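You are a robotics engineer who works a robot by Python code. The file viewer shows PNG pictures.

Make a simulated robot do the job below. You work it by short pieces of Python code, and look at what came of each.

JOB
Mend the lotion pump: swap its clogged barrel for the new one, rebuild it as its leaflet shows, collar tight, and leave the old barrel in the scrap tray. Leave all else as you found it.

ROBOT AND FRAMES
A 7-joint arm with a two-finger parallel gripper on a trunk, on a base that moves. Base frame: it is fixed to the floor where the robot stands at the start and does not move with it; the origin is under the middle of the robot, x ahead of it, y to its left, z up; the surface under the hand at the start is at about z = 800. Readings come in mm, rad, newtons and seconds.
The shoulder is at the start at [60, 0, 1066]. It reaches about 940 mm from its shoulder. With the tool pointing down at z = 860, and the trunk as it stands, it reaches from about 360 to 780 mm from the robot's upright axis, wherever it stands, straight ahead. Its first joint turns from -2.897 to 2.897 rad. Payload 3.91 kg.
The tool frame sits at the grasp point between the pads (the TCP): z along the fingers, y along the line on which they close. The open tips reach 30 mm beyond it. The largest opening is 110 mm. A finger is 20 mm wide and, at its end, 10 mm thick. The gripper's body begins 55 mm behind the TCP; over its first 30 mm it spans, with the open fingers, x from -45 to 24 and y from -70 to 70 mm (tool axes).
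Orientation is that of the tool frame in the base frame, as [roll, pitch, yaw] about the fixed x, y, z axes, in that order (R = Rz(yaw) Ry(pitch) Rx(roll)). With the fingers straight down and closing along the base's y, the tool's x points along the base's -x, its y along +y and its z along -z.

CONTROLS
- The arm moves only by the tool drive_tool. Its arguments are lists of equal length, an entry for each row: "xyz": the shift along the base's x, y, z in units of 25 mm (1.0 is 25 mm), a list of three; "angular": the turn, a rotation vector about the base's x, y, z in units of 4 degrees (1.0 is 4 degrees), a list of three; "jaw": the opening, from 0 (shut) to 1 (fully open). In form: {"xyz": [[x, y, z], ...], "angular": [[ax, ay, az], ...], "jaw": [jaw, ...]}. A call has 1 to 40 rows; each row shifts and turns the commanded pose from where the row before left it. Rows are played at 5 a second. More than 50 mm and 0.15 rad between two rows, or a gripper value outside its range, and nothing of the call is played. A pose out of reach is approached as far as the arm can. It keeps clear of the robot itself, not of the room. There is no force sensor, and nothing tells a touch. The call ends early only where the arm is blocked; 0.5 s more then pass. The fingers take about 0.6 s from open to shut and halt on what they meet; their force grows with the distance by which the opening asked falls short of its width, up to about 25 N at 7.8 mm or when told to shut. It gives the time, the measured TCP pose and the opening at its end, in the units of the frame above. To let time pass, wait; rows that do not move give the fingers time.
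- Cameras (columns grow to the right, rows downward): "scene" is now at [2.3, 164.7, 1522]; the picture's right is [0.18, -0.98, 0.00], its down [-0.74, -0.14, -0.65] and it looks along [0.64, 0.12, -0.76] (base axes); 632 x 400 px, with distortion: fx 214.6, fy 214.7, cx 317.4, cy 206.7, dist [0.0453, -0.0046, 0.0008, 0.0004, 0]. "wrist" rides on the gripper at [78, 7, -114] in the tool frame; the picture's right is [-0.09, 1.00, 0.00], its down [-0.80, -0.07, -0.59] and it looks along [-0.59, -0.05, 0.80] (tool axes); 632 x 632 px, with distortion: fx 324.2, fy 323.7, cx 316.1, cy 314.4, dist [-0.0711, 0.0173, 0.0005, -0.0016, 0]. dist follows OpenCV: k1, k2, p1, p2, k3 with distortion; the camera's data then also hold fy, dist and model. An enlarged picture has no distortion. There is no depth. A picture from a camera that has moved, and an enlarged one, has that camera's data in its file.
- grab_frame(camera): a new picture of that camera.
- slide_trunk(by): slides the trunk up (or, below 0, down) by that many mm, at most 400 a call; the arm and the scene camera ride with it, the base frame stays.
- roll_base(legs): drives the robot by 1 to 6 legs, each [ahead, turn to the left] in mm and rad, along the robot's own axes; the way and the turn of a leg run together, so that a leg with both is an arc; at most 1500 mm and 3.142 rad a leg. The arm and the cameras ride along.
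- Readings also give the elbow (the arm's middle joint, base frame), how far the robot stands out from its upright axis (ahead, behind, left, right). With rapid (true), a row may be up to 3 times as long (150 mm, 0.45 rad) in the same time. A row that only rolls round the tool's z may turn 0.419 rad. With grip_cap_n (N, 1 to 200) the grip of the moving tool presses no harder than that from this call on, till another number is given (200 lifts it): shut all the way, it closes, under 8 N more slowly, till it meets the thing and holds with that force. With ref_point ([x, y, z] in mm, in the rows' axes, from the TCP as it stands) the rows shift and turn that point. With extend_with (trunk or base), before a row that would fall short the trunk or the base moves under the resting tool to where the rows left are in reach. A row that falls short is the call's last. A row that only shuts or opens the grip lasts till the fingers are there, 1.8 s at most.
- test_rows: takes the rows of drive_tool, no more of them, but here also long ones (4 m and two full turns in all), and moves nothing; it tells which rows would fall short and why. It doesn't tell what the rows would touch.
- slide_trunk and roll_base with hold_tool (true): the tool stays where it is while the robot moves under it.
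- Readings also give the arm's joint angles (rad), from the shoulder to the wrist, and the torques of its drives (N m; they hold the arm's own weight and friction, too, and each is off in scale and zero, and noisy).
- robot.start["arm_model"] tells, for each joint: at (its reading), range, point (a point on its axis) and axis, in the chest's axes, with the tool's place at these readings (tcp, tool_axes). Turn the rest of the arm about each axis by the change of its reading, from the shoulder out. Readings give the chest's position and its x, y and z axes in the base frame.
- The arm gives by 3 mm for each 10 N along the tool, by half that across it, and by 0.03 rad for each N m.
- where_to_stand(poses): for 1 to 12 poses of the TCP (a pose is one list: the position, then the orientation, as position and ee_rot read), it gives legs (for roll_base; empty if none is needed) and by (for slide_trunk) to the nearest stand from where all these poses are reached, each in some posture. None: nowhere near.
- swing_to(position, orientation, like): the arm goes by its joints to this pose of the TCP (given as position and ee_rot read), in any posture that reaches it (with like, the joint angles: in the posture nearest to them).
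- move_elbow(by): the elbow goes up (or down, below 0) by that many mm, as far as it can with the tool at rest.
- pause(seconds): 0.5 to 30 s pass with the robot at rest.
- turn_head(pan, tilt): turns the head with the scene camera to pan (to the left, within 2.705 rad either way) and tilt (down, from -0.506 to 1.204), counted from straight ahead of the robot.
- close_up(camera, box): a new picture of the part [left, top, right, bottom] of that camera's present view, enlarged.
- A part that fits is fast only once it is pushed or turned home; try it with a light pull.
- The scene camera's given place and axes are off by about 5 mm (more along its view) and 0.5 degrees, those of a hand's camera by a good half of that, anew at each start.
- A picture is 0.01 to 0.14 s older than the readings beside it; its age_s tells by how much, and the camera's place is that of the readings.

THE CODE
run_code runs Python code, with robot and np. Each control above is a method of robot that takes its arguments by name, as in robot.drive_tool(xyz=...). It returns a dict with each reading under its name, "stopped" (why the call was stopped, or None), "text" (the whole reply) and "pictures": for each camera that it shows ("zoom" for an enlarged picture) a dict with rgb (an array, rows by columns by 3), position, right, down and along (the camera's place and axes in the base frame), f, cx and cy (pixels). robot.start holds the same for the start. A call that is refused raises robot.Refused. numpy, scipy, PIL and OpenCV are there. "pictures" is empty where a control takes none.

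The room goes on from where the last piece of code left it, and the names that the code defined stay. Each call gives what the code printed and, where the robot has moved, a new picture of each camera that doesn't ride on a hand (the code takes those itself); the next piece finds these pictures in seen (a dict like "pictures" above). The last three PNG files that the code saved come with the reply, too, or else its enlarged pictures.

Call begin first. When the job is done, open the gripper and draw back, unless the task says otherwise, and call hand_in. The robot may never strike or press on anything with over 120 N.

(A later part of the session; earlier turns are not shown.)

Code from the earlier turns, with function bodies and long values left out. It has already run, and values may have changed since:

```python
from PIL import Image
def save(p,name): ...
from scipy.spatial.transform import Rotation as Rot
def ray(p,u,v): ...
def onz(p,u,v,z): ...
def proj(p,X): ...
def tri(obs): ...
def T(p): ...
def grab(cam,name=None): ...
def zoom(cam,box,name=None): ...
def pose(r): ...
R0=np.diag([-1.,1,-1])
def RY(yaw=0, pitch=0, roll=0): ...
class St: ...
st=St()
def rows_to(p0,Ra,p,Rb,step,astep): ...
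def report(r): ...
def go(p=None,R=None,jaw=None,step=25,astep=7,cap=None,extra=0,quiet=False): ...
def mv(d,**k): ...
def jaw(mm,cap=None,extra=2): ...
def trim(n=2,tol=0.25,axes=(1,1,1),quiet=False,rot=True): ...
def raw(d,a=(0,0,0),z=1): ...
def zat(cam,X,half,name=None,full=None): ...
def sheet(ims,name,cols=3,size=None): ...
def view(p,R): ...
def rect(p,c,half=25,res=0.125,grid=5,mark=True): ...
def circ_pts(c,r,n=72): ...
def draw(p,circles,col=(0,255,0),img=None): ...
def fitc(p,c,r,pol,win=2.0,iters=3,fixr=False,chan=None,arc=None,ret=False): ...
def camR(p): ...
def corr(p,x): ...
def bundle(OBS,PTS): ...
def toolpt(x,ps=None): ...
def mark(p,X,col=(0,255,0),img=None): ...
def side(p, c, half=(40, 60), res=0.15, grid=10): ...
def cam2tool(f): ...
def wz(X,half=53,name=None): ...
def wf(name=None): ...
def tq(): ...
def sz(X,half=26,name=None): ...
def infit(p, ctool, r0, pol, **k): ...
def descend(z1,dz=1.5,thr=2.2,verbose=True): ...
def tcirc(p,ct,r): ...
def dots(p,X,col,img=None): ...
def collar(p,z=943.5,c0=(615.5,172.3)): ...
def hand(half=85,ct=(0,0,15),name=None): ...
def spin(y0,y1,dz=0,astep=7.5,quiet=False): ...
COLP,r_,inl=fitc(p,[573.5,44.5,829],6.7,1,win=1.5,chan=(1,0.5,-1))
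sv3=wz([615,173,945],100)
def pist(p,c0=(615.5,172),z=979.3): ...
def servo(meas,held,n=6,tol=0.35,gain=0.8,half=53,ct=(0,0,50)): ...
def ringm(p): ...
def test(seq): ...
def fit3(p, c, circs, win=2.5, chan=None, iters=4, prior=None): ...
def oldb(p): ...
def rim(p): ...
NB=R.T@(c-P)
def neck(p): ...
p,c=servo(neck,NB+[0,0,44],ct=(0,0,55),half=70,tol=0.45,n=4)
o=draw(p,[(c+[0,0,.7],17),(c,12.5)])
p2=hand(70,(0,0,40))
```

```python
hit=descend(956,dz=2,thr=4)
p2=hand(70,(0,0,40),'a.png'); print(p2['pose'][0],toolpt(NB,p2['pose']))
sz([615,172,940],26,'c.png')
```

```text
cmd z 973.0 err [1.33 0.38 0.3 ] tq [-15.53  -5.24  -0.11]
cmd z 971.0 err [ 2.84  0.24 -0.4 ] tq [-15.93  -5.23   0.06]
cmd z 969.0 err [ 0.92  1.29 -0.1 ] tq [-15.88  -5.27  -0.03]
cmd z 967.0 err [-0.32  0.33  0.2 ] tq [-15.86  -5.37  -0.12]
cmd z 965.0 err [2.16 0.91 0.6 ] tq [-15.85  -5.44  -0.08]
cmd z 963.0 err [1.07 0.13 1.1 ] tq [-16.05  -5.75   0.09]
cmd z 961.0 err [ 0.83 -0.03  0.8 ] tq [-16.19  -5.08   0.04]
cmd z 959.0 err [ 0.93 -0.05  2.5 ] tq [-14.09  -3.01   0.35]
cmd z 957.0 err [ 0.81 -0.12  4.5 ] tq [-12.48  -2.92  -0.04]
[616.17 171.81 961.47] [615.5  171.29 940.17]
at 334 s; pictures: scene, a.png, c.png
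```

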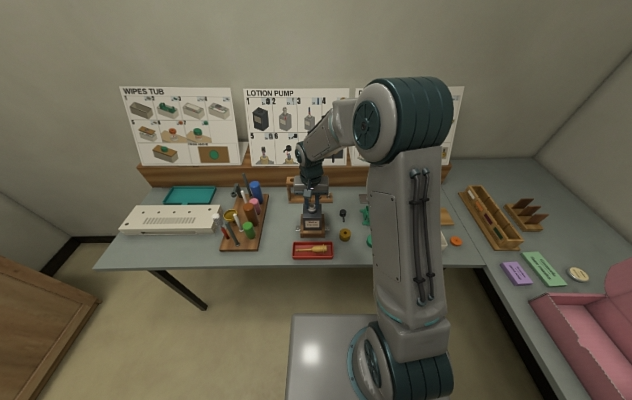

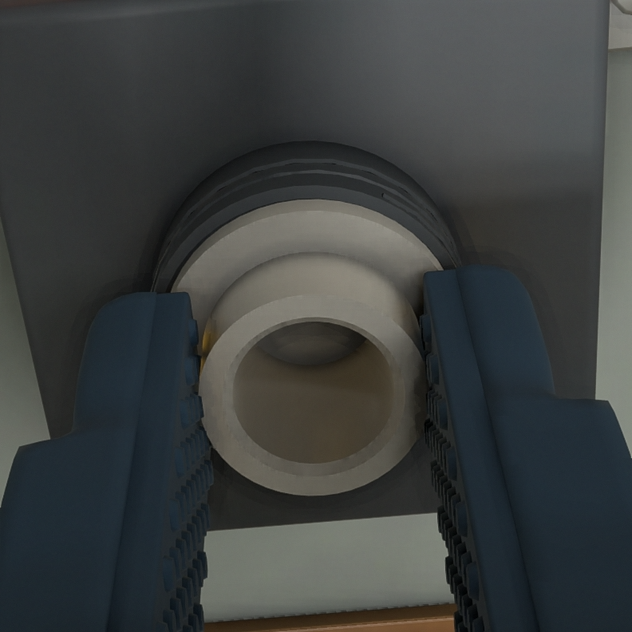

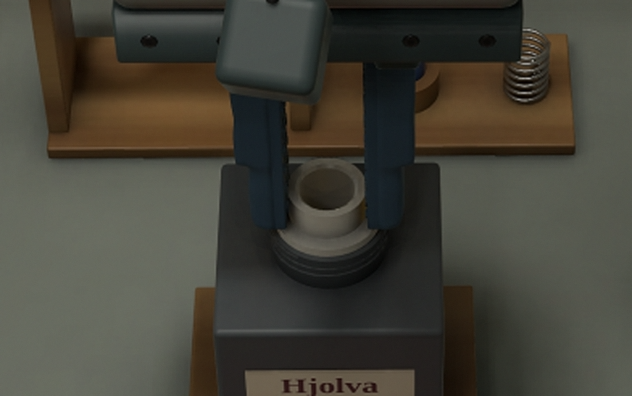

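```python
mv([0,0,4],extra=1); jaw(40,extra=3)
mv([0,0,40],step=10,extra=1)
rim.c=np.array([615.5,171.5,940.3]); p=hand(70,(0,0,55)); c=rim(p); print(c); i0=draw(p,[(c,12),(c-[0,0,10],16.5)])
go([760,149,1010],jaw=22/110,quiet=True)
go([785,149,912],extra=2)
p=hand(60,(0,0,55)); c,r_,inl=pist(p,(786,148.5),868.4); print(c,r_,inl,'rel',c-toolpt([0,-.6,0],p['pose']))
sheet([i0,draw(p,[(c,r_)])],'a.png',cols=2)
```

```text
t=335 pos [615.1  172.63 961.5 ] err [ 0.39 -0.13  0.5 ] rot [-0.03  0.06  0.26] rerr [-0.03  0.06  0.26] grip 23.0 stop None
t=336 pos [615.14 172.82 961.4 ] err [0.44 0.06 0.4 ] rot [-0.03  0.06  0.38] rerr [-0.03  0.06  0.38] grip 40.2 stop None
t=337 pos [ 616.99  173.74 1000.9 ] err [ 2.28  0.98 -0.1 ] rot [-0.03  0.06  0.38] rerr [-0.03  0.06  0.38] grip 40.2 stop None
  inl 0.93 [614.68 171.59 940.19]
t=340 pos [786.16 148.52 912.6 ] err [ 1.16 -0.48  0.6 ] rot [-0.26  0.11  0.15] rerr [-0.26  0.11  0.15] grip 21.9 stop None
[784.  148.3 868.4] 5.915922521872487 1.0 rel [ -1.3    0.85 -43.34]
at 340 s; pictures: scene, a.png
```

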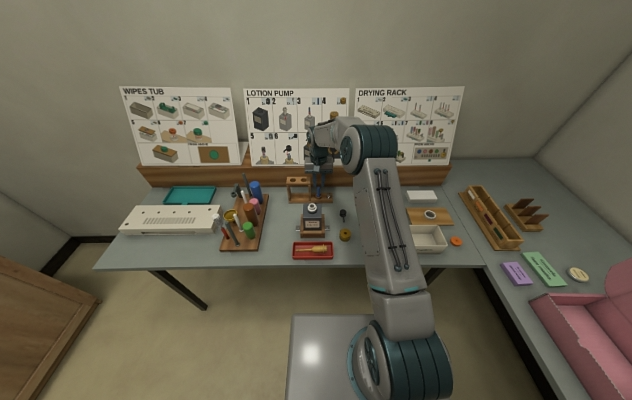

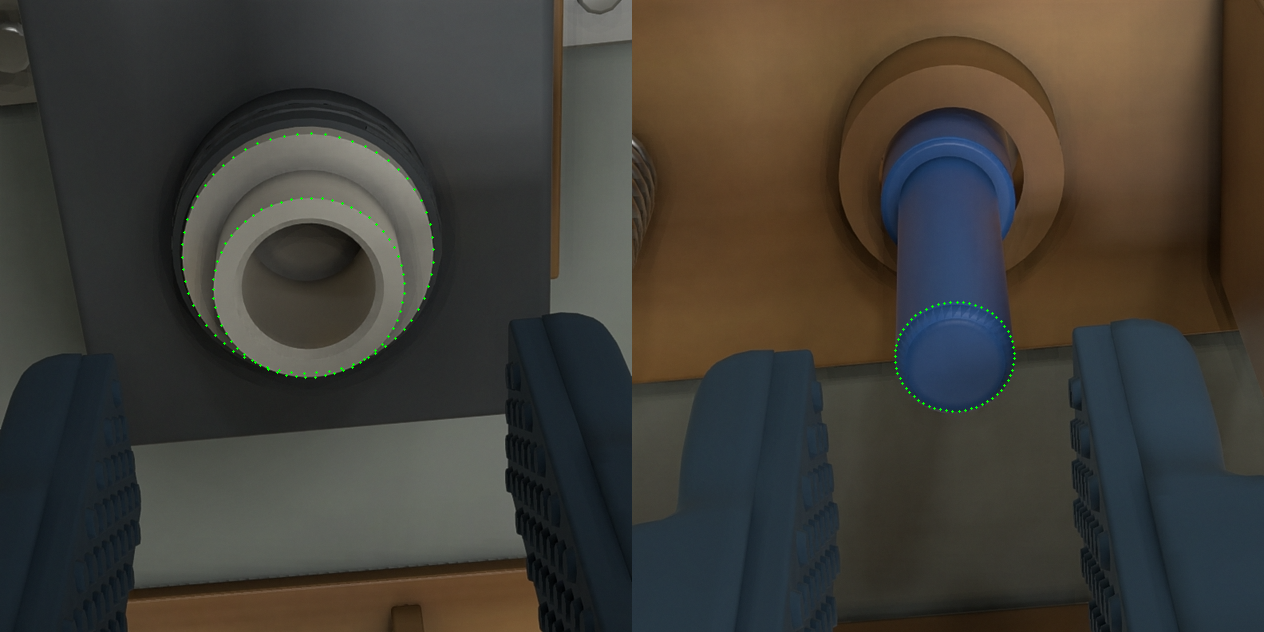

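```python
mv([-0.8,0.8,-37],step=8,extra=2)
p=hand(60,(0,0,25)); c,r_,inl=pist(p,c[:2],868.4); e=c-toolpt([0,-.6,0],p['pose']); print(c,r_,inl,'rel',e)
if np.hypot(*e[:2])>0.6: mv([e[0],e[1],0],extra=2)
jaw(0,cap=15,extra=5)
a=hand(53,(0,0,38)); print(a['pose'][0])
mv([0,0,30],step=4,extra=1)
p=hand(53,(0,0,38))
print('top',infit(p,[0,-.6,6],5.9,-1,win=1.5,arc=(-50,50),chan=(-1,0,1),fixr=True))
print('shoulder',infit(p,[0,-.6,49],8,-1,win=1.5,arc=(100,260),chan=(0,0,1)))
print('bottom',infit(p,[0,-.6,67.5],8,-1,win=1.5,arc=(110,250),chan=(-1,0,1)))
o=None
for z,r_ in [(6,5.9),(49,8),(67.5,8)]: o=dots(p,tcirc(p,[0,-.6,z],r_),(255,0,0),o)
sheet([a,o],'a.png',cols=2)
```

```text
t=342 pos [784.47 149.2  875.9 ] err [ 0.27 -0.6   0.9 ] rot [-0.15  0.11  0.15] rerr [-0.15  0.11  0.15] grip 21.9 stop None
[784.62 149.21 868.4 ] 5.883227918409488 0.9714285714285714 rel [-0.31  0.38 -7.14]
t=344 pos [784.19 149.78 875.7 ] err [-0.01 -0.02  0.7 ] rot [-0.26  0.11  0.15] rerr [-0.26  0.11  0.15] grip 10.6 stop None
[786.06 149.77 874.72]
t=346 pos [784.39 151.17 906.1 ] err [0.19 1.37 1.1 ] rot [-0.32  0.11  0.26] rerr [-0.32  0.11  0.26] grip 10.6 stop None
top (array([ 1.19, -0.47,  6.  ]), 5.9, np.float64(1.0))
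shoulder (array([ 0.03, -0.38, 49.  ]), np.float64(8.122223547935018), np.float64(0.9428571428571428))
bottom (array([-0.27, -0.36, 67.5 ]), np.float64(7.992970060815441), np.float64(1.0))
at 346 s; pictures: scene, a.png
```

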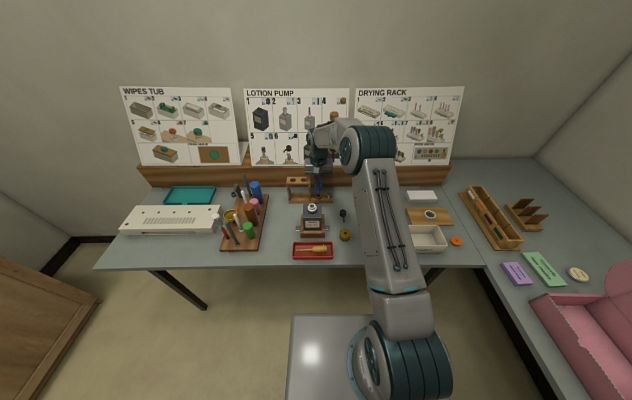

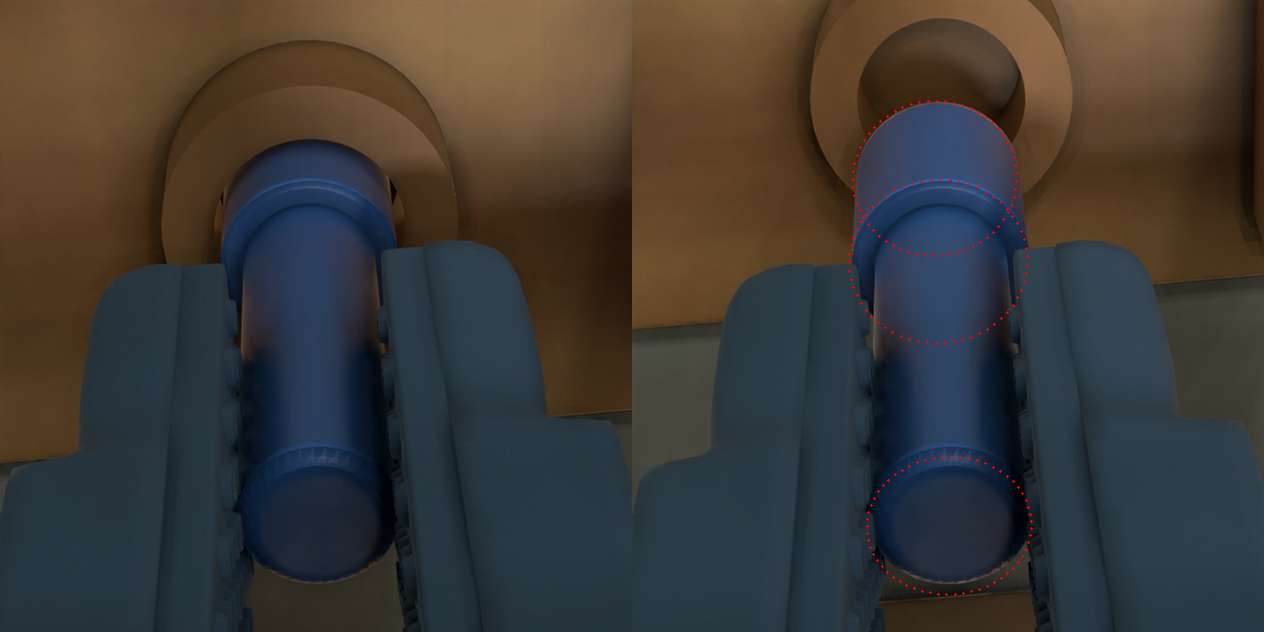

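```python
PH=[-0.27,-0.36,67.5]
go([780,149,1030],quiet=True)
go([615,172,1030],extra=1)
go([615,172,1012],step=6,extra=2)
def rim2(p):
    c3,inl=fit3(p,rim.c,[(0,11.95,-1,(75,285)),(-10,16.45,-1,(80,280))],win=2)
    c,r_,inl2=fitc(p,[c3[0],c3[1],940.3],11.95,-1,win=1.2,arc=(75,285),fixr=True)
    print('  3d',c3,round(inl,2),round(inl2,2),end=' '); return c
rim.c=np.array([615,171.5,940.3])
p,c=servo(rim2,PH,ct=(0,0,55),half=60,tol=0.35)
o=draw(p,[(c,12),(c,9.4)]); o=dots(p,tcirc(p,PH,8),(255,0,0),o)
sheet([p,o],'a.png',cols=2)
```

```text
t=350 pos [ 615.41  171.74 1031.  ] err [ 0.41 -0.26  1.  ] rot [-0.21  0.    0.15] rerr [-0.21 -0.    0.15] grip 10.6 stop None
t=351 pos [ 615.27  173.41 1011.9 ] err [ 0.27  1.41 -0.1 ] rot [-0.38  0.11  0.03] rerr [-0.38  0.11  0.03] grip 10.6 stop None
  3d [614.59 172.32 940.59] 0.88 0.84 target [614.68 172.32 940.3 ] held [615.16 172.27 944.12] err [-0.48  0.05 -3.82]
  3d [614.83 172.72 938.64] 0.86 0.77 target [614.23 172.79 940.3 ] held [615.54 173.07 942.51] err [-1.31 -0.29 -2.21]
  3d [615.24 172.36 940.07] 0.66 0.8 target [616.05 172.3  940.3 ] held [615.45 171.92 945.22] err [ 0.6   0.39 -4.92]
  3d [614.6  172.13 941.15] 0.89 0.83 target [614.89 172.11 940.3 ] held [615.06 171.52 945.84] err [-0.17  0.58 -5.54]
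  3d [614.74 171.75 941.27] 0.84 0.79 target [615.06 171.72 940.3 ] held [615.36 171.86 946.24] err [-0.3  -0.14 -5.94]
at 355 s; pictures: scene, a.png
```

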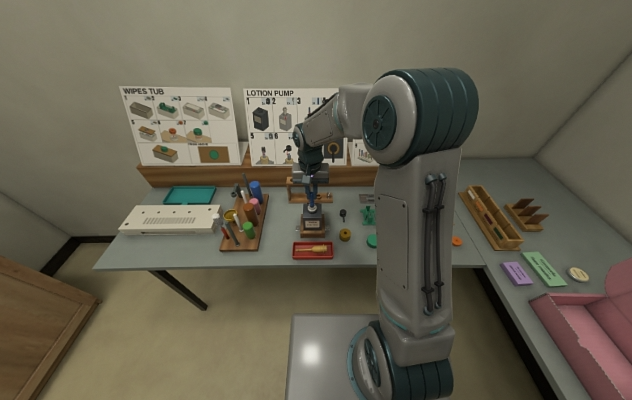

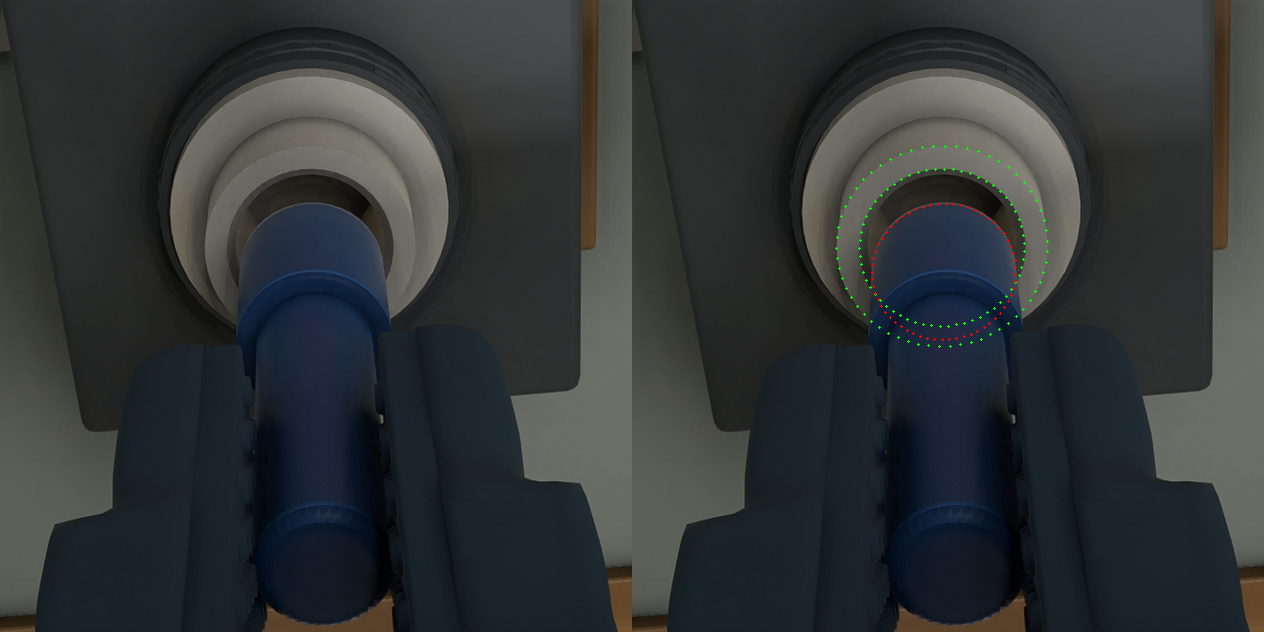

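```python
mv([-0.5,0,-2],extra=1)
p=hand(60,(0,0,55)); rim2(p); print(toolpt(PH,p['pose']))
hit=descend(1002,dz=2,thr=2.8)
p2=hand(60,(0,0,55))
sheet([p,p2],'a.png',cols=2); print(hit)
```

```text
t=356 pos [ 614.39  172.68 1011.1 ] err [0.98 0.1  1.1 ] rot [-0.32  0.17  0.09] rerr [-0.32  0.17  0.09] grip 10.6 stop None
  3d [614.13 172.54 940.86] 0.86 0.77 [613.69 172.24 943.33]
cmd z 1008.0 err [ 0.84 -0.08 -0.7 ] tq [-15.45  -5.77   0.19]
cmd z 1006.0 err [ 2.35 -0.21 -0.5 ] tq [-15.69  -5.85   0.14]
cmd z 1004.0 err [1.6 1.5 1.8] tq [-15.13  -5.47   0.04]
cmd z 1002.0 err [1.68 1.38 0.4 ] tq [-15.42  -5.85   0.02]
False
at 360 s; pictures: scene, a.png
```

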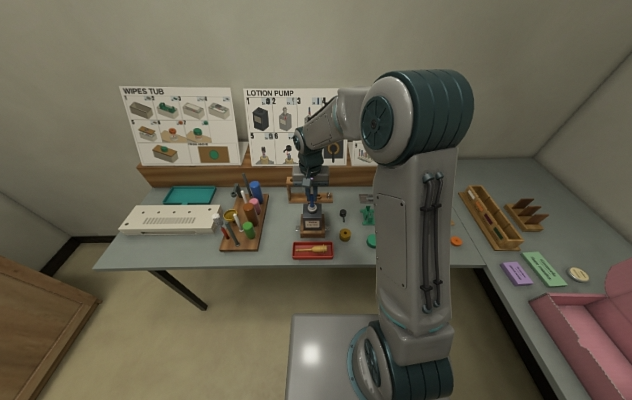

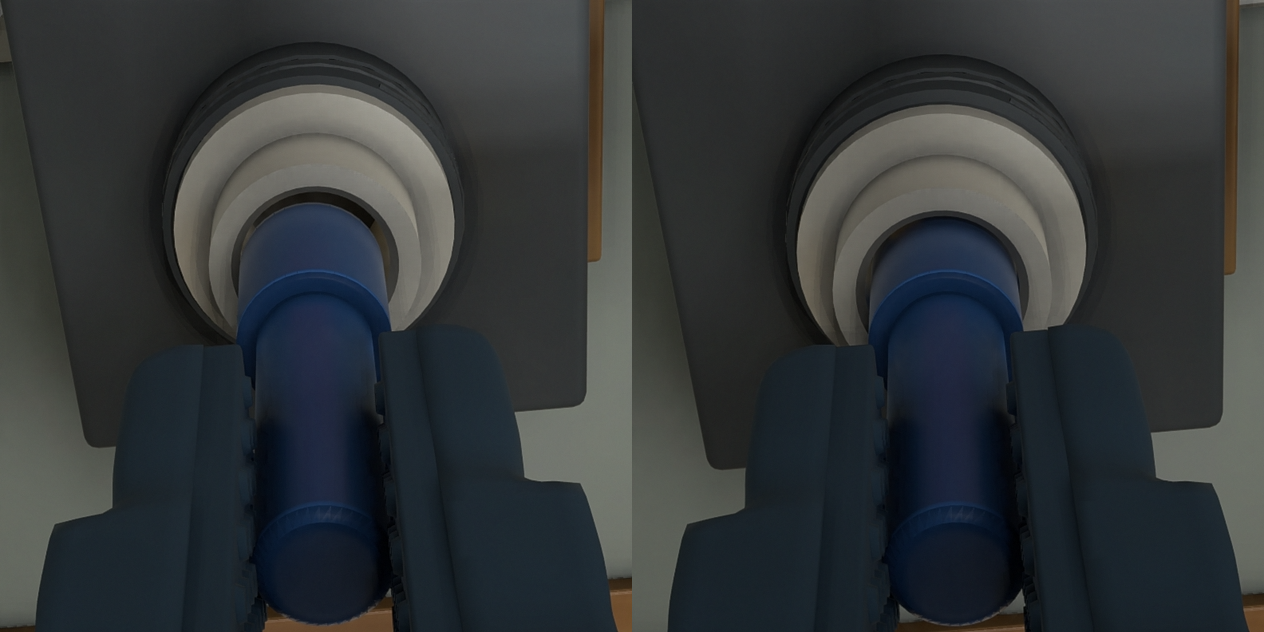

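```python
hit=descend(981,dz=2,thr=3.2)
p2=hand(60,(0,0,35),'a.png'); print(hit,p2['pose'][0])
print('top',infit(p2,[1,-.6,6],5.9,-1,win=1.5,arc=(-50,50),chan=(-1,0,1),fixr=True))
sz([615,172,950],26,'c.png')
```

```text
cmd z 1000.0 err [3.14 0.13 1.4 ] tq [-15.42  -5.56   0.03]
cmd z 998.0 err [2.44 0.69 0.6 ] tq [-15.14  -5.85   0.02]
cmd z 996.0 err [0.65 0.48 1.  ] tq [-15.51  -5.45   0.05]
cmd z 994.0 err [1.47 0.91 0.3 ] tq [-15.72  -5.5    0.  ]
cmd z 992.0 err [1.24 1.27 1.3 ] tq [-15.58  -5.57  -0.02]
cmd z 990.0 err [ 0.98  1.02 -0.6 ] tq [-15.06  -5.35   0.37]
cmd z 988.0 err [0.45 0.01 0.6 ] tq [-16.14  -5.4    0.01]
cmd z 986.0 err [1.82 0.63 1.5 ] tq [-14.55  -5.53  -0.02]
cmd z 984.0 err [1.82 0.63 3.5 ] tq [-11.5   -3.8   -0.17]
True [613.8  172.45 987.38]
top (array([ 1.15, -0.46,  6.  ]), 5.9, np.float64(1.0))
at 364 s; pictures: scene, a.png, c.png
```

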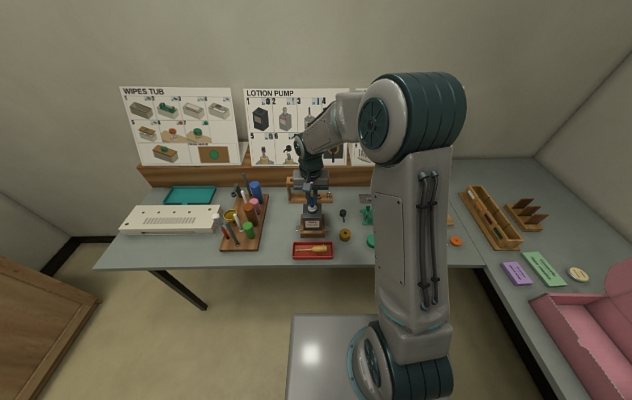

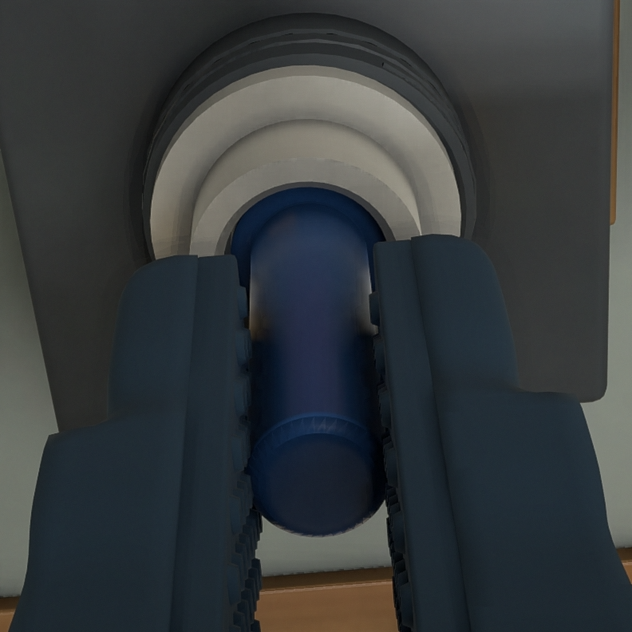

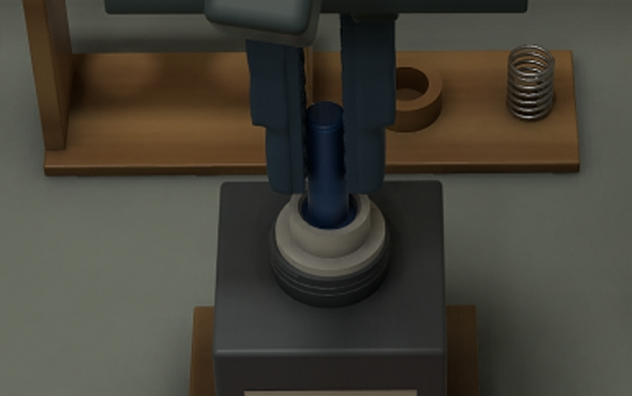

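```python
mv([0.5,0,3],extra=1); jaw(28,extra=3)
mv([0,0,45],step=8,extra=1)
go([615,120,1060],RY(45,20),quiet=True)
go([620,80,1000],RY(90,45),jaw=110/110,extra=2)
sv4=wz([615,173,945],100)
sheet([side(sv3,[615.5,172.0,945],half=(30,45),res=.11),side(sv4,[615.5,172.0,945],half=(30,45),res=.11)],'a.png',cols=2)
```

```text
t=365 pos [615.25 173.31 987.6 ] err [1.34 0.73 0.6 ] rot [-0.32  0.17  0.03] rerr [-0.32  0.17  0.03] grip 10.6 stop None
t=366 pos [615.29 173.51 987.4 ] err [1.38 0.92 0.4 ] rot [-0.32  0.17  0.03] rerr [-0.32  0.17  0.03] grip 27.8 stop None
t=368 pos [ 614.87  171.14 1031.7 ] err [ 0.95 -1.44 -0.3 ] rot [-0.32  0.17  0.03] rerr [-0.32  0.17  0.03] grip 27.8 stop None
t=372 pos [ 620.42   80.04 1000.6 ] err [0.42 0.04 0.6 ] rot [ -0.78 -45.38  90.45] rerr [ 0.38 -0.55 -0.11] grip 110.1 stop None
at 372 s; pictures: scene, a.png
```

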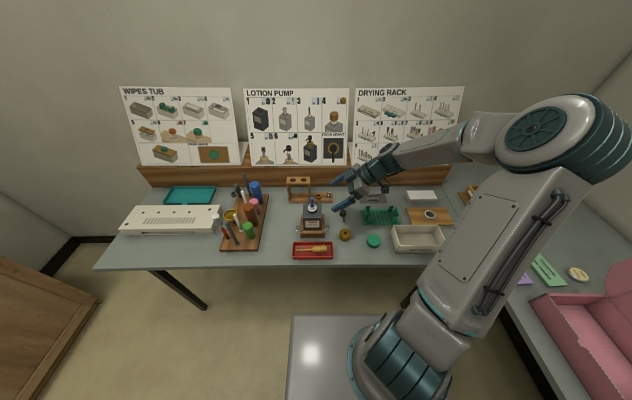

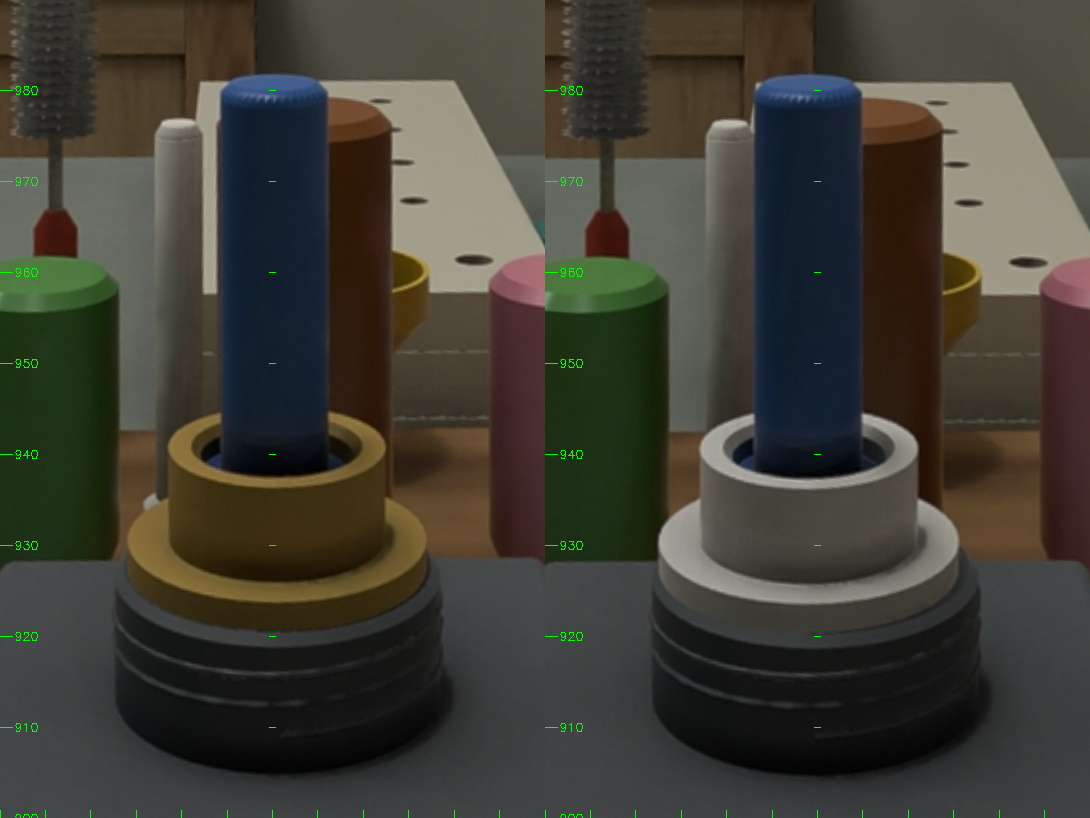

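```python
go([600,55,1000],RY(30,10),quiet=True)
go([574,45,885],RY(0),jaw=62/110,extra=2)
def colm(p,c0):
    c3,inl=fit3(p,c0,[(-1.0,21.35,-1,(0,360))],win=2,chan=(1,0.5,-1)); print('  inl',round(inl,2),end=' '); return c3
p=hand(70,(0,0,55)); c,r_,inl=fitc(p,COLP,6.7,1,win=1.5,chan=(1,0.5,-1),fixr=True); e=c-toolpt([0,-.6,0],p['pose']); print(c,inl,e)
i0=draw(p,[(c,6.7),(c-[0,0,1],21.4)])
mv([e[0],e[1],835.5-885],step=10,extra=2)
p=hand(85); c,r_,inl=fitc(p,c,6.7,1,win=1.5,chan=(1,0.5,-1)); e=c-toolpt([0,-.6,0],p['pose']); print(c,r_,inl,e)
sheet([i0,draw(p,[(c,6.7),(c-[0,0,1],21.4)])],'a.png',cols=2)
```

```text
t=376 pos [574.45  43.08 887.3 ] err [ 0.45 -1.92  2.3 ] rot [-0.44 -0.11  0.09] rerr [-0.43 -0.11  0.09] grip 62.0 stop None
[573.82  43.64 829.  ] 0.6444444444444445 [ -0.61   1.68 -57.23]
t=377 pos [573.81  45.27 838.1 ] err [ 0.42 -1.42  2.6 ] rot [-0.44 -0.11  0.09] rerr [-0.43 -0.11  0.09] grip 62.0 stop None
[574.44  44.75 829.  ] 5.93288629305855 0.6666666666666666 [-1.2  -0.79 -8.33]
at 377 s; pictures: scene, a.png
```

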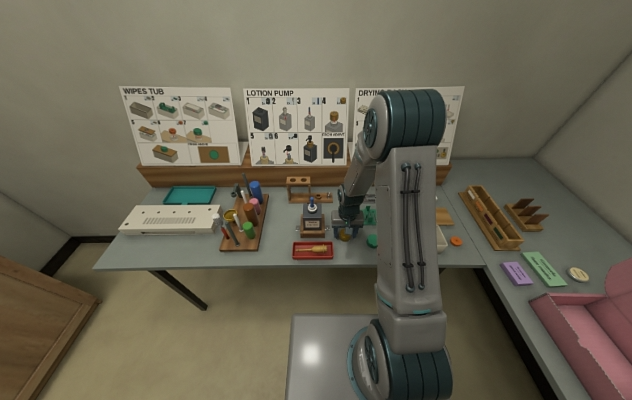

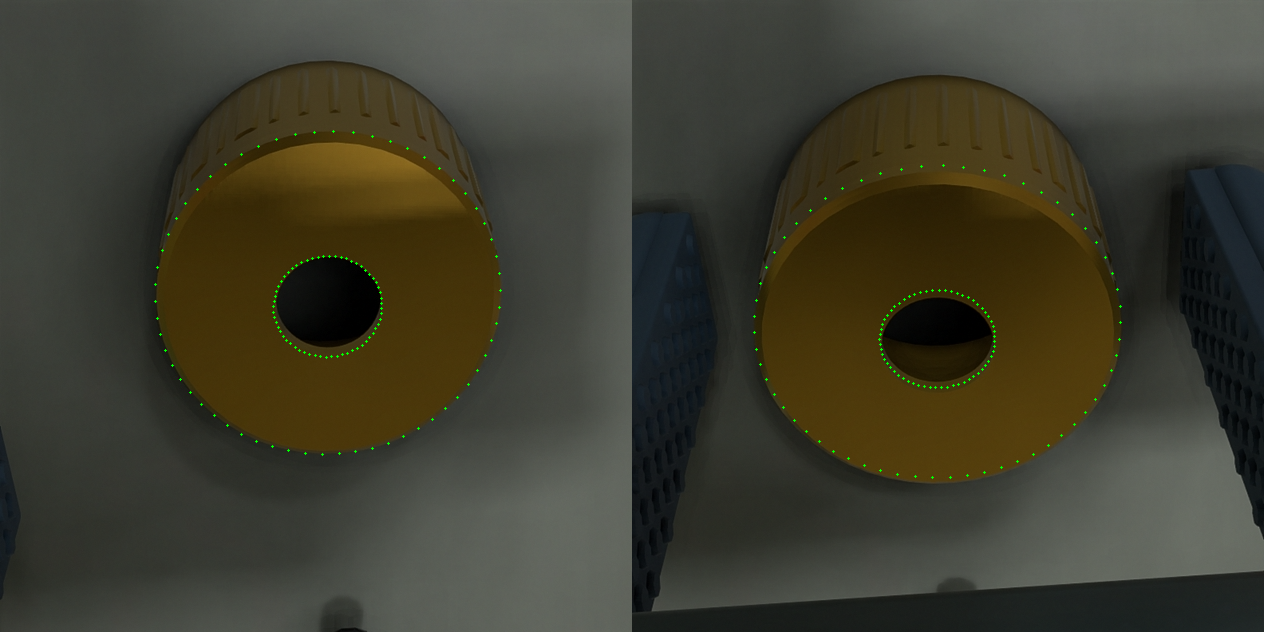

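```python
raw([0,0,0],a=(0.35,0.05,0))
mv([-0.5,-0.6,-2],extra=2)
jaw(0,cap=200,extra=4)
mv([0,0,25],step=8,extra=2)
def toolcam(p):
    P,R=p['pose']; q=dict(p); M=R0@R.T; q['position']=M@(p['position']-P)
    for kk in ['right','down','along']: q[kk]=M@p[kk]
    return q
p=hand(85); q=toolcam(p)
c3,inl=fit3(q,[0,-.6,-8],[(0,21.4,-1,(-50,50))],win=2,chan=(1,0.5,-1)); print(c3,inl)
ch,rh,inl=fitc(q,[0,-.6,-7],6.7,1,win=1.2,chan=(1,.5,-1),arc=(90,270),fixr=True); print(ch,rh,inl)
cb,rb,inl=fitc(q,[0,-.6,-39],21.5,-1,win=1.5,chan=(1,.5,-1),arc=(130,230),fixr=True); print(cb,rb,inl)
Image.fromarray(draw(q,[(ch,6.7),(ch-[0,0,1],21.4),(cb,rb)])).save('a.png')
```

```text
t=379 pos [574.15  45.4  833.7 ] err [ 1.25 -0.69  0.2 ] rot [ 0.15 -0.06  0.15] rerr [ 0.15 -0.06  0.15] grip 62.0 stop None
t=380 pos [573.46  46.47 834.7 ] err [0.57 0.39 1.2 ] rot [ 0.15 -0.06  0.15] rerr [ 0.15 -0.06  0.15] grip 42.4 stop None
t=381 pos [572.84  46.   859.3 ] err [-0.05 -0.09  0.8 ] rot [ 0.15 -0.06  0.15] rerr [ 0.15 -0.06  0.15] grip 42.4 stop None
[ 1.94 -0.64 -8.26] 1.0
[ 1.46 -0.57 -7.  ] 6.7 1.0
[  1.66  -0.61 -39.  ] 21.5 1.0
at 381 s; pictures: scene, a.png
```

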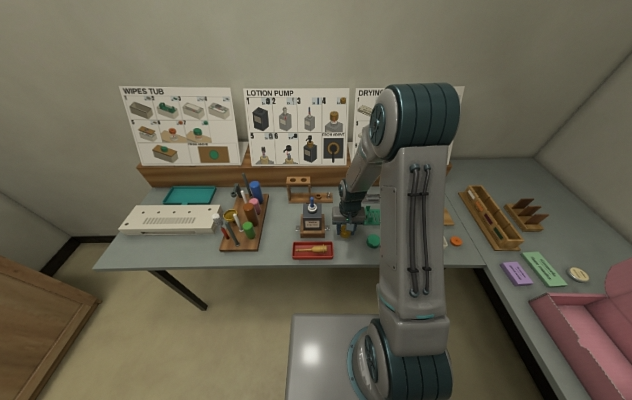

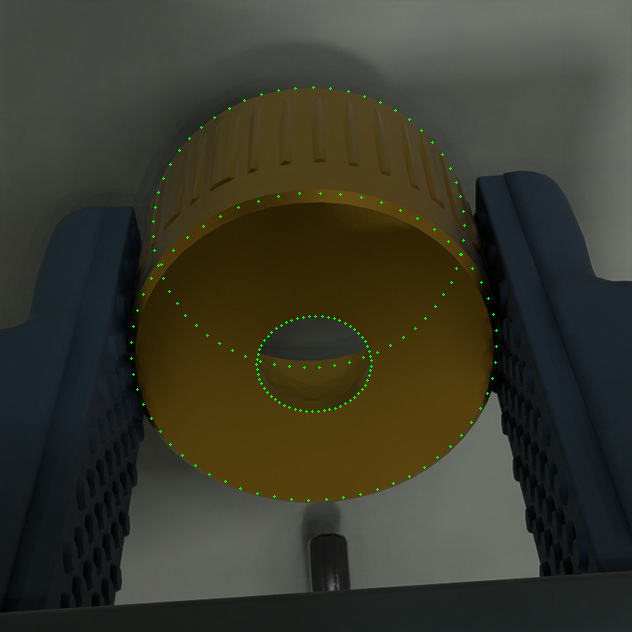

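```python
CH=[-0.5,-0.6,5.5]
go([575,46,1045],quiet=True)
go([614.5,172,1045],quiet=True)
spin(0,150)
def rimY(p,yaw):
    a=(yaw+85,yaw+275)
    c3,inl=fit3(p,rim.c,[(0,11.95,-1,a),(-10,16.45,-1,a)],win=2); print('  inl',round(inl,2),end=' '); return c3
rim.c=np.array([615,171.8,940.3])
p=hand(70,(0,0,70)); c=rimY(p,150); print(c,toolpt(CH,p['pose']))
o=draw(p,[(c,12),(c-[0,0,10],16.5),(c+[0,0,39],5.9)])
sheet([p,o],'a.png',cols=2)
sz([615,172,985],26,'c.png')
```

```text
t=389 pos [ 615.29  171.66 1044.2 ] err [ 0.79 -0.34 -0.8 ] rot [  0.03  -0.29 150.26] rerr [0.11 0.27 0.26] grip 42.5 stop None
  inl 0.46 [612.11 173.49 929.71] [ 612.23  172.52 1040.34]
at 389 s; pictures: scene, a.png, c.png
```

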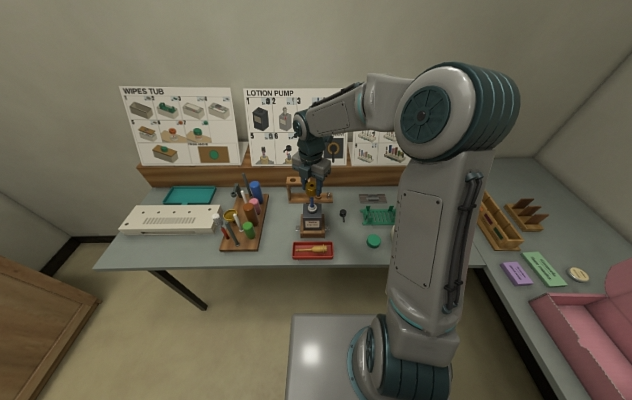

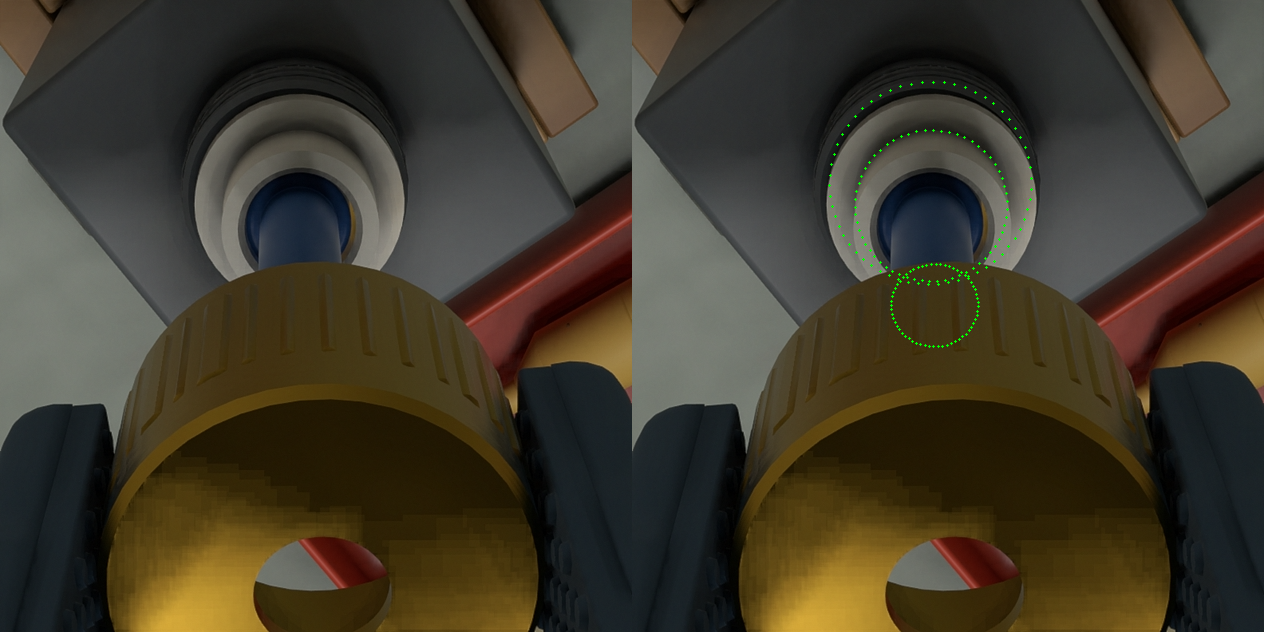

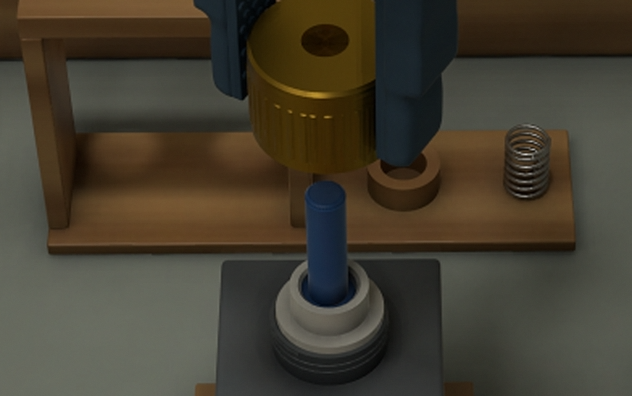

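```python
def rimY(p,yaw,win=1.2):
    a=(yaw+80,yaw+280)
    c3,inl=fit3(p,rim.c,[(0,11.95,-1,a),(-10,16.45,-1,a)],win=win); print('  inl',round(inl,2),end=' '); return c3
rim.c=onz(p,301,228,941); c=rimY(p,150); h=toolpt(CH,p['pose']); print(rim.c,c,h,c-h)
o=draw(p,[(c,12),(c-[0,0,10],16.5),(c+[0,0,39],5.9)])
Image.fromarray(o).save('a.png')
```

```text
inl 0.59 [612.68 172.89 941.  ] [612.77 173.11 939.16] [ 612.23  172.52 1040.34] [   0.54    0.59 -101.18]
at 389 s; pictures: a.png
```

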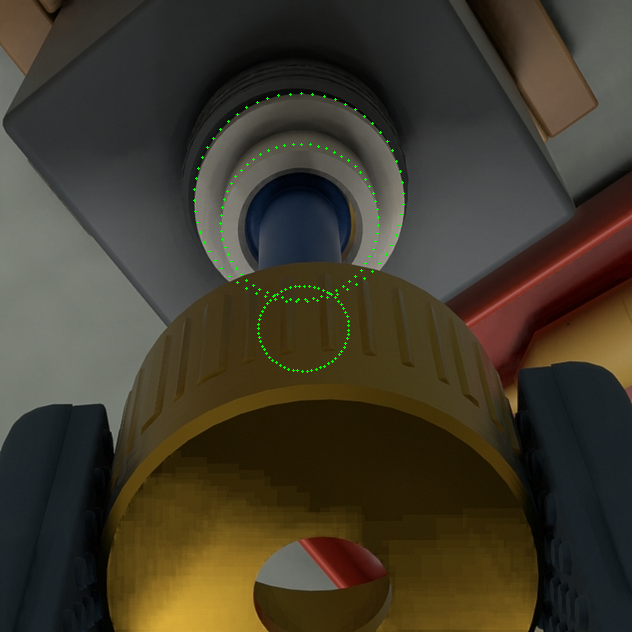

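```python
mv([0.3,0.6,-30],step=6,extra=1)
a=hand(85)
mv([0,0,-23],step=4,extra=2)
p=hand(53,(0,0,12)); print(p['pose'][0])
zt=p['pose'][0][2]-980.5
o=dots(p,tcirc(p,[CH[0],CH[1],zt],4.9),(0,255,0)); o=dots(p,tcirc(p,CH,6.7),(255,0,0),o)
sheet([a,p,o],'a.png')
sz([615,172,955],26,'c.png')
```

```text
t=391 pos [ 616.68  172.38 1014.8 ] err [ 1.88 -0.22 -0.2 ] rot [  0.09  -0.23 150.15] rerr [0.04 0.24 0.15] grip 42.5 stop None
t=393 pos [614.77 171.16 994.2 ] err [-0.03 -1.44  2.2 ] rot [  0.09  -0.23 150.15] rerr [0.04 0.24 0.15] grip 42.5 stop None
[615.41 172.11 993.01]
at 393 s; pictures: scene, a.png, c.png
```

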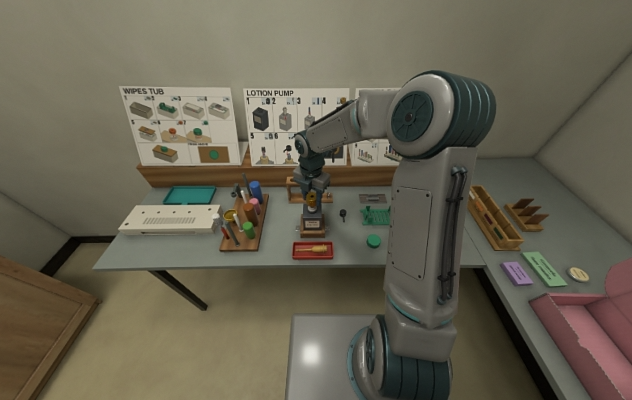

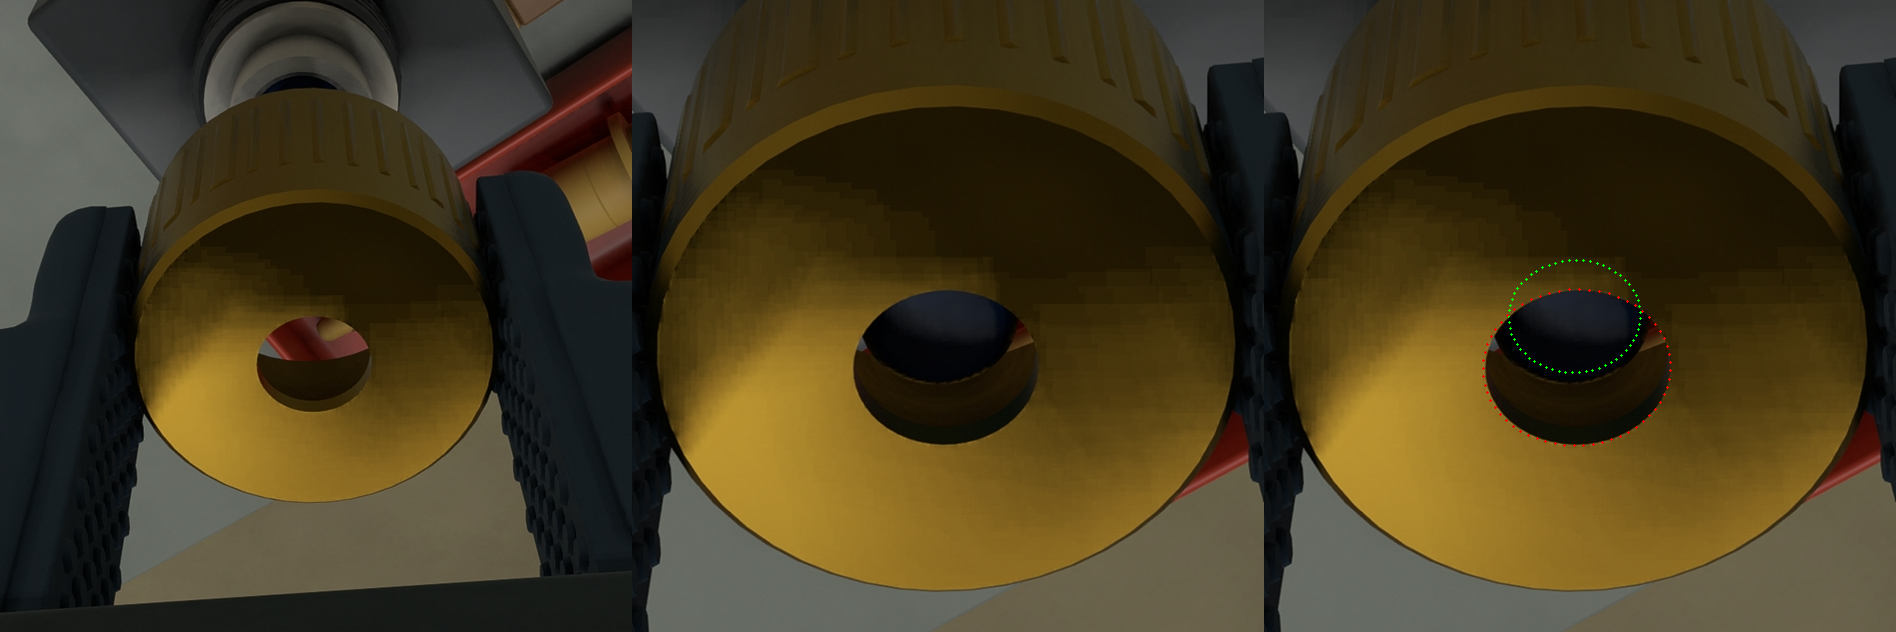

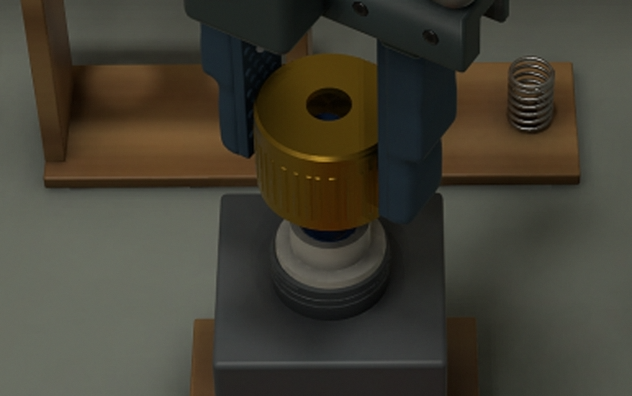

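```python
hit=descend(980,dz=2,thr=3.5)
a=hand(85)
if not hit:
    mv([0,0,-12],step=3,extra=1)
    hit=descend(951,dz=2,thr=3.2)
p=hand(85); print(p['pose'][0])
sheet([a,p],'a.png',cols=2)
sz([615,172,935],26,'c.png')
```

```text
cmd z 990.0 err [-0.17  0.23  0.9 ] tq [-16.14  -5.46  -0.07]
cmd z 988.0 err [0.66 0.26 1.4 ] tq [-14.99  -5.48  -0.01]
cmd z 986.0 err [0.07 0.39 1.3 ] tq [-15.55  -5.3   -0.02]
cmd z 984.0 err [-0.02 -0.    1.4 ] tq [-15.27  -5.41  -0.04]
cmd z 982.0 err [ 0.87 -0.61  0.4 ] tq [-15.39  -5.12   0.02]
cmd z 980.0 err [ 1.37 -0.21  0.5 ] tq [-15.93  -5.2   -0.05]
t=397 pos [616.03 172.21 969.  ] err [ 1.23 -0.39  1.  ] rot [  0.09  -0.23 150.15] rerr [0.04 0.24 0.15] grip 42.5 stop None
cmd z 966.0 err [ 0.09 -0.44  0.  ] tq [-15.7   -5.46  -0.01]
cmd z 964.0 err [0.5  0.49 0.4 ] tq [-15.62  -5.37   0.04]
cmd z 962.0 err [0.46 0.3  1.  ] tq [-15.66  -4.91  -0.03]
cmd z 960.0 err [-0.09  0.12  0.3 ] tq [-16.48  -5.     0.01]
cmd z 958.0 err [ 1.21 -0.48  0.8 ] tq [-15.44  -4.76   0.2 ]
cmd z 956.0 err [ 0.49 -0.02  0.4 ] tq [-15.82  -5.33   0.15]
cmd z 954.0 err [0.04 0.7  1.1 ] tq [-17.19  -5.46   0.27]
cmd z 952.0 err [0.04 0.7  3.1 ] tq [-13.85  -4.07   0.4 ]
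cmd z 951.0 err [0.06 0.8  4.1 ] tq [-12.53  -3.58   0.29]
[615.07 171.81 955.35]
at 402 s; pictures: scene, a.png, c.png
```

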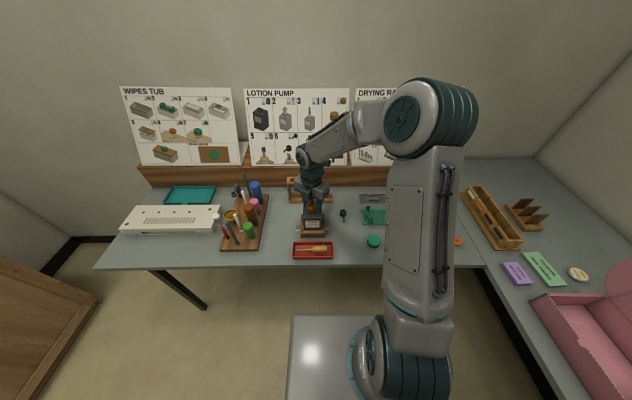

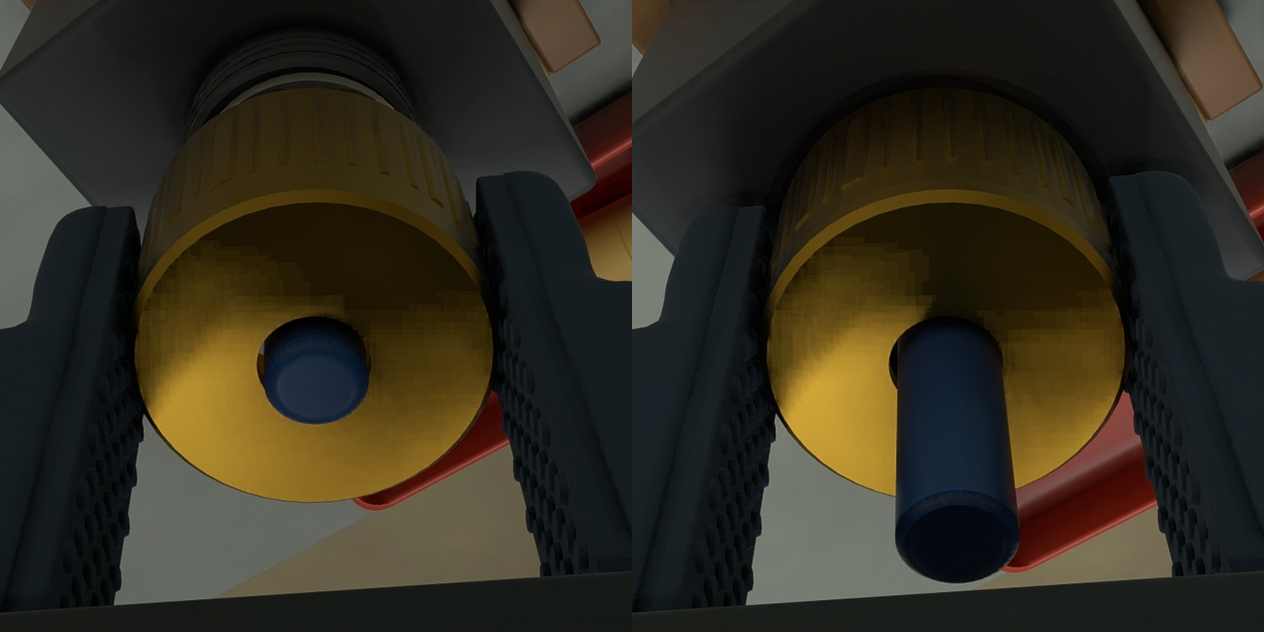

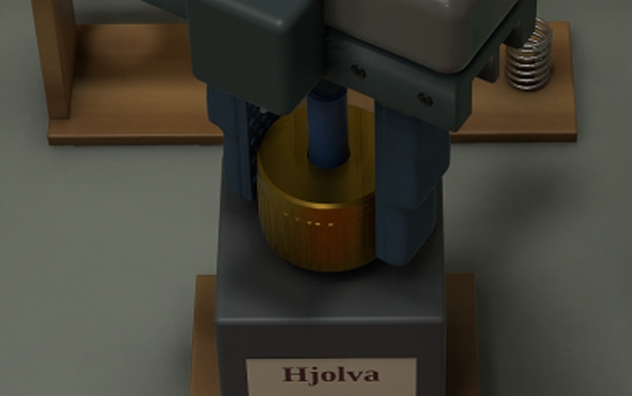

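```python
mv([0,0,1.5],extra=1)
def yawerr(): 
    p,R=pose(st.r); return np.degrees(Rot.from_matrix(R@st.R.T).as_rotvec()[2])
def screw(y0,y1,stepd=30,pitch=3.4,tmax=0.3):
    y=y0; ims=[]
    while y>y1+1e-6:
        d=min(stepd,y-y1); spin(y,y-d,dz=-pitch*d/360,astep=6,quiet=True); y-=d; st.on+=d
        p,_=pose(st.r); print('yaw',y,'on',st.on,'z %.1f'%p[2],'err',p-st.p,'yawerr %.2f'%yawerr(),'tq',tq()[[1,3,6]],'grip',st.r['grip_width'])
        if tq()[6]>tmax+0.07: break
    return y
st.on=0
a=hand(85)
y=screw(150,-90)
b=hand(85)
sheet([a,b],'a.png',cols=2)
```

```text
t=403 pos [614.84 173.3  955.1 ] err [0.04 0.7  2.6 ] rot [ -0.03   0.   150.15] rerr [ 0.03 -0.02  0.15] grip 42.5 stop None
yaw 120 on 30 z 954.8 err [0.06 0.8  2.58] yawerr 0.30 tq [-14.54  -4.07   0.15] grip 42.5
yaw 90 on 60 z 954.6 err [0.16 0.78 2.67] yawerr 0.27 tq [-14.13  -3.14   0.12] grip 42.5
yaw 60 on 90 z 955.2 err [ 0.67 -0.16  3.55] yawerr 0.37 tq [-14.56  -4.38   0.16] grip 42.5
yaw 30 on 120 z 955.0 err [ 0.67 -0.16  3.63] yawerr 0.46 tq [-12.92  -2.49   0.09] grip 42.5
yaw 0 on 150 z 954.7 err [ 0.74 -0.28  3.62] yawerr 0.49 tq [-13.03  -3.36   0.16] grip 42.5
yaw -30 on 180 z 953.4 err [ 0.37 -0.09  2.6 ] yawerr 0.29 tq [-12.87  -3.26   0.15] grip 42.5
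yaw -60 on 210 z 953.1 err [ 0.25 -0.17  2.58] yawerr 0.09 tq [-12.66  -3.9    0.11] grip 42.5
yaw -90 on 240 z 952.9 err [ 0.25 -0.17  2.67] yawerr 0.36 tq [-11.4   -2.79   0.13] grip 42.5
at 413 s; pictures: scene, a.png
```

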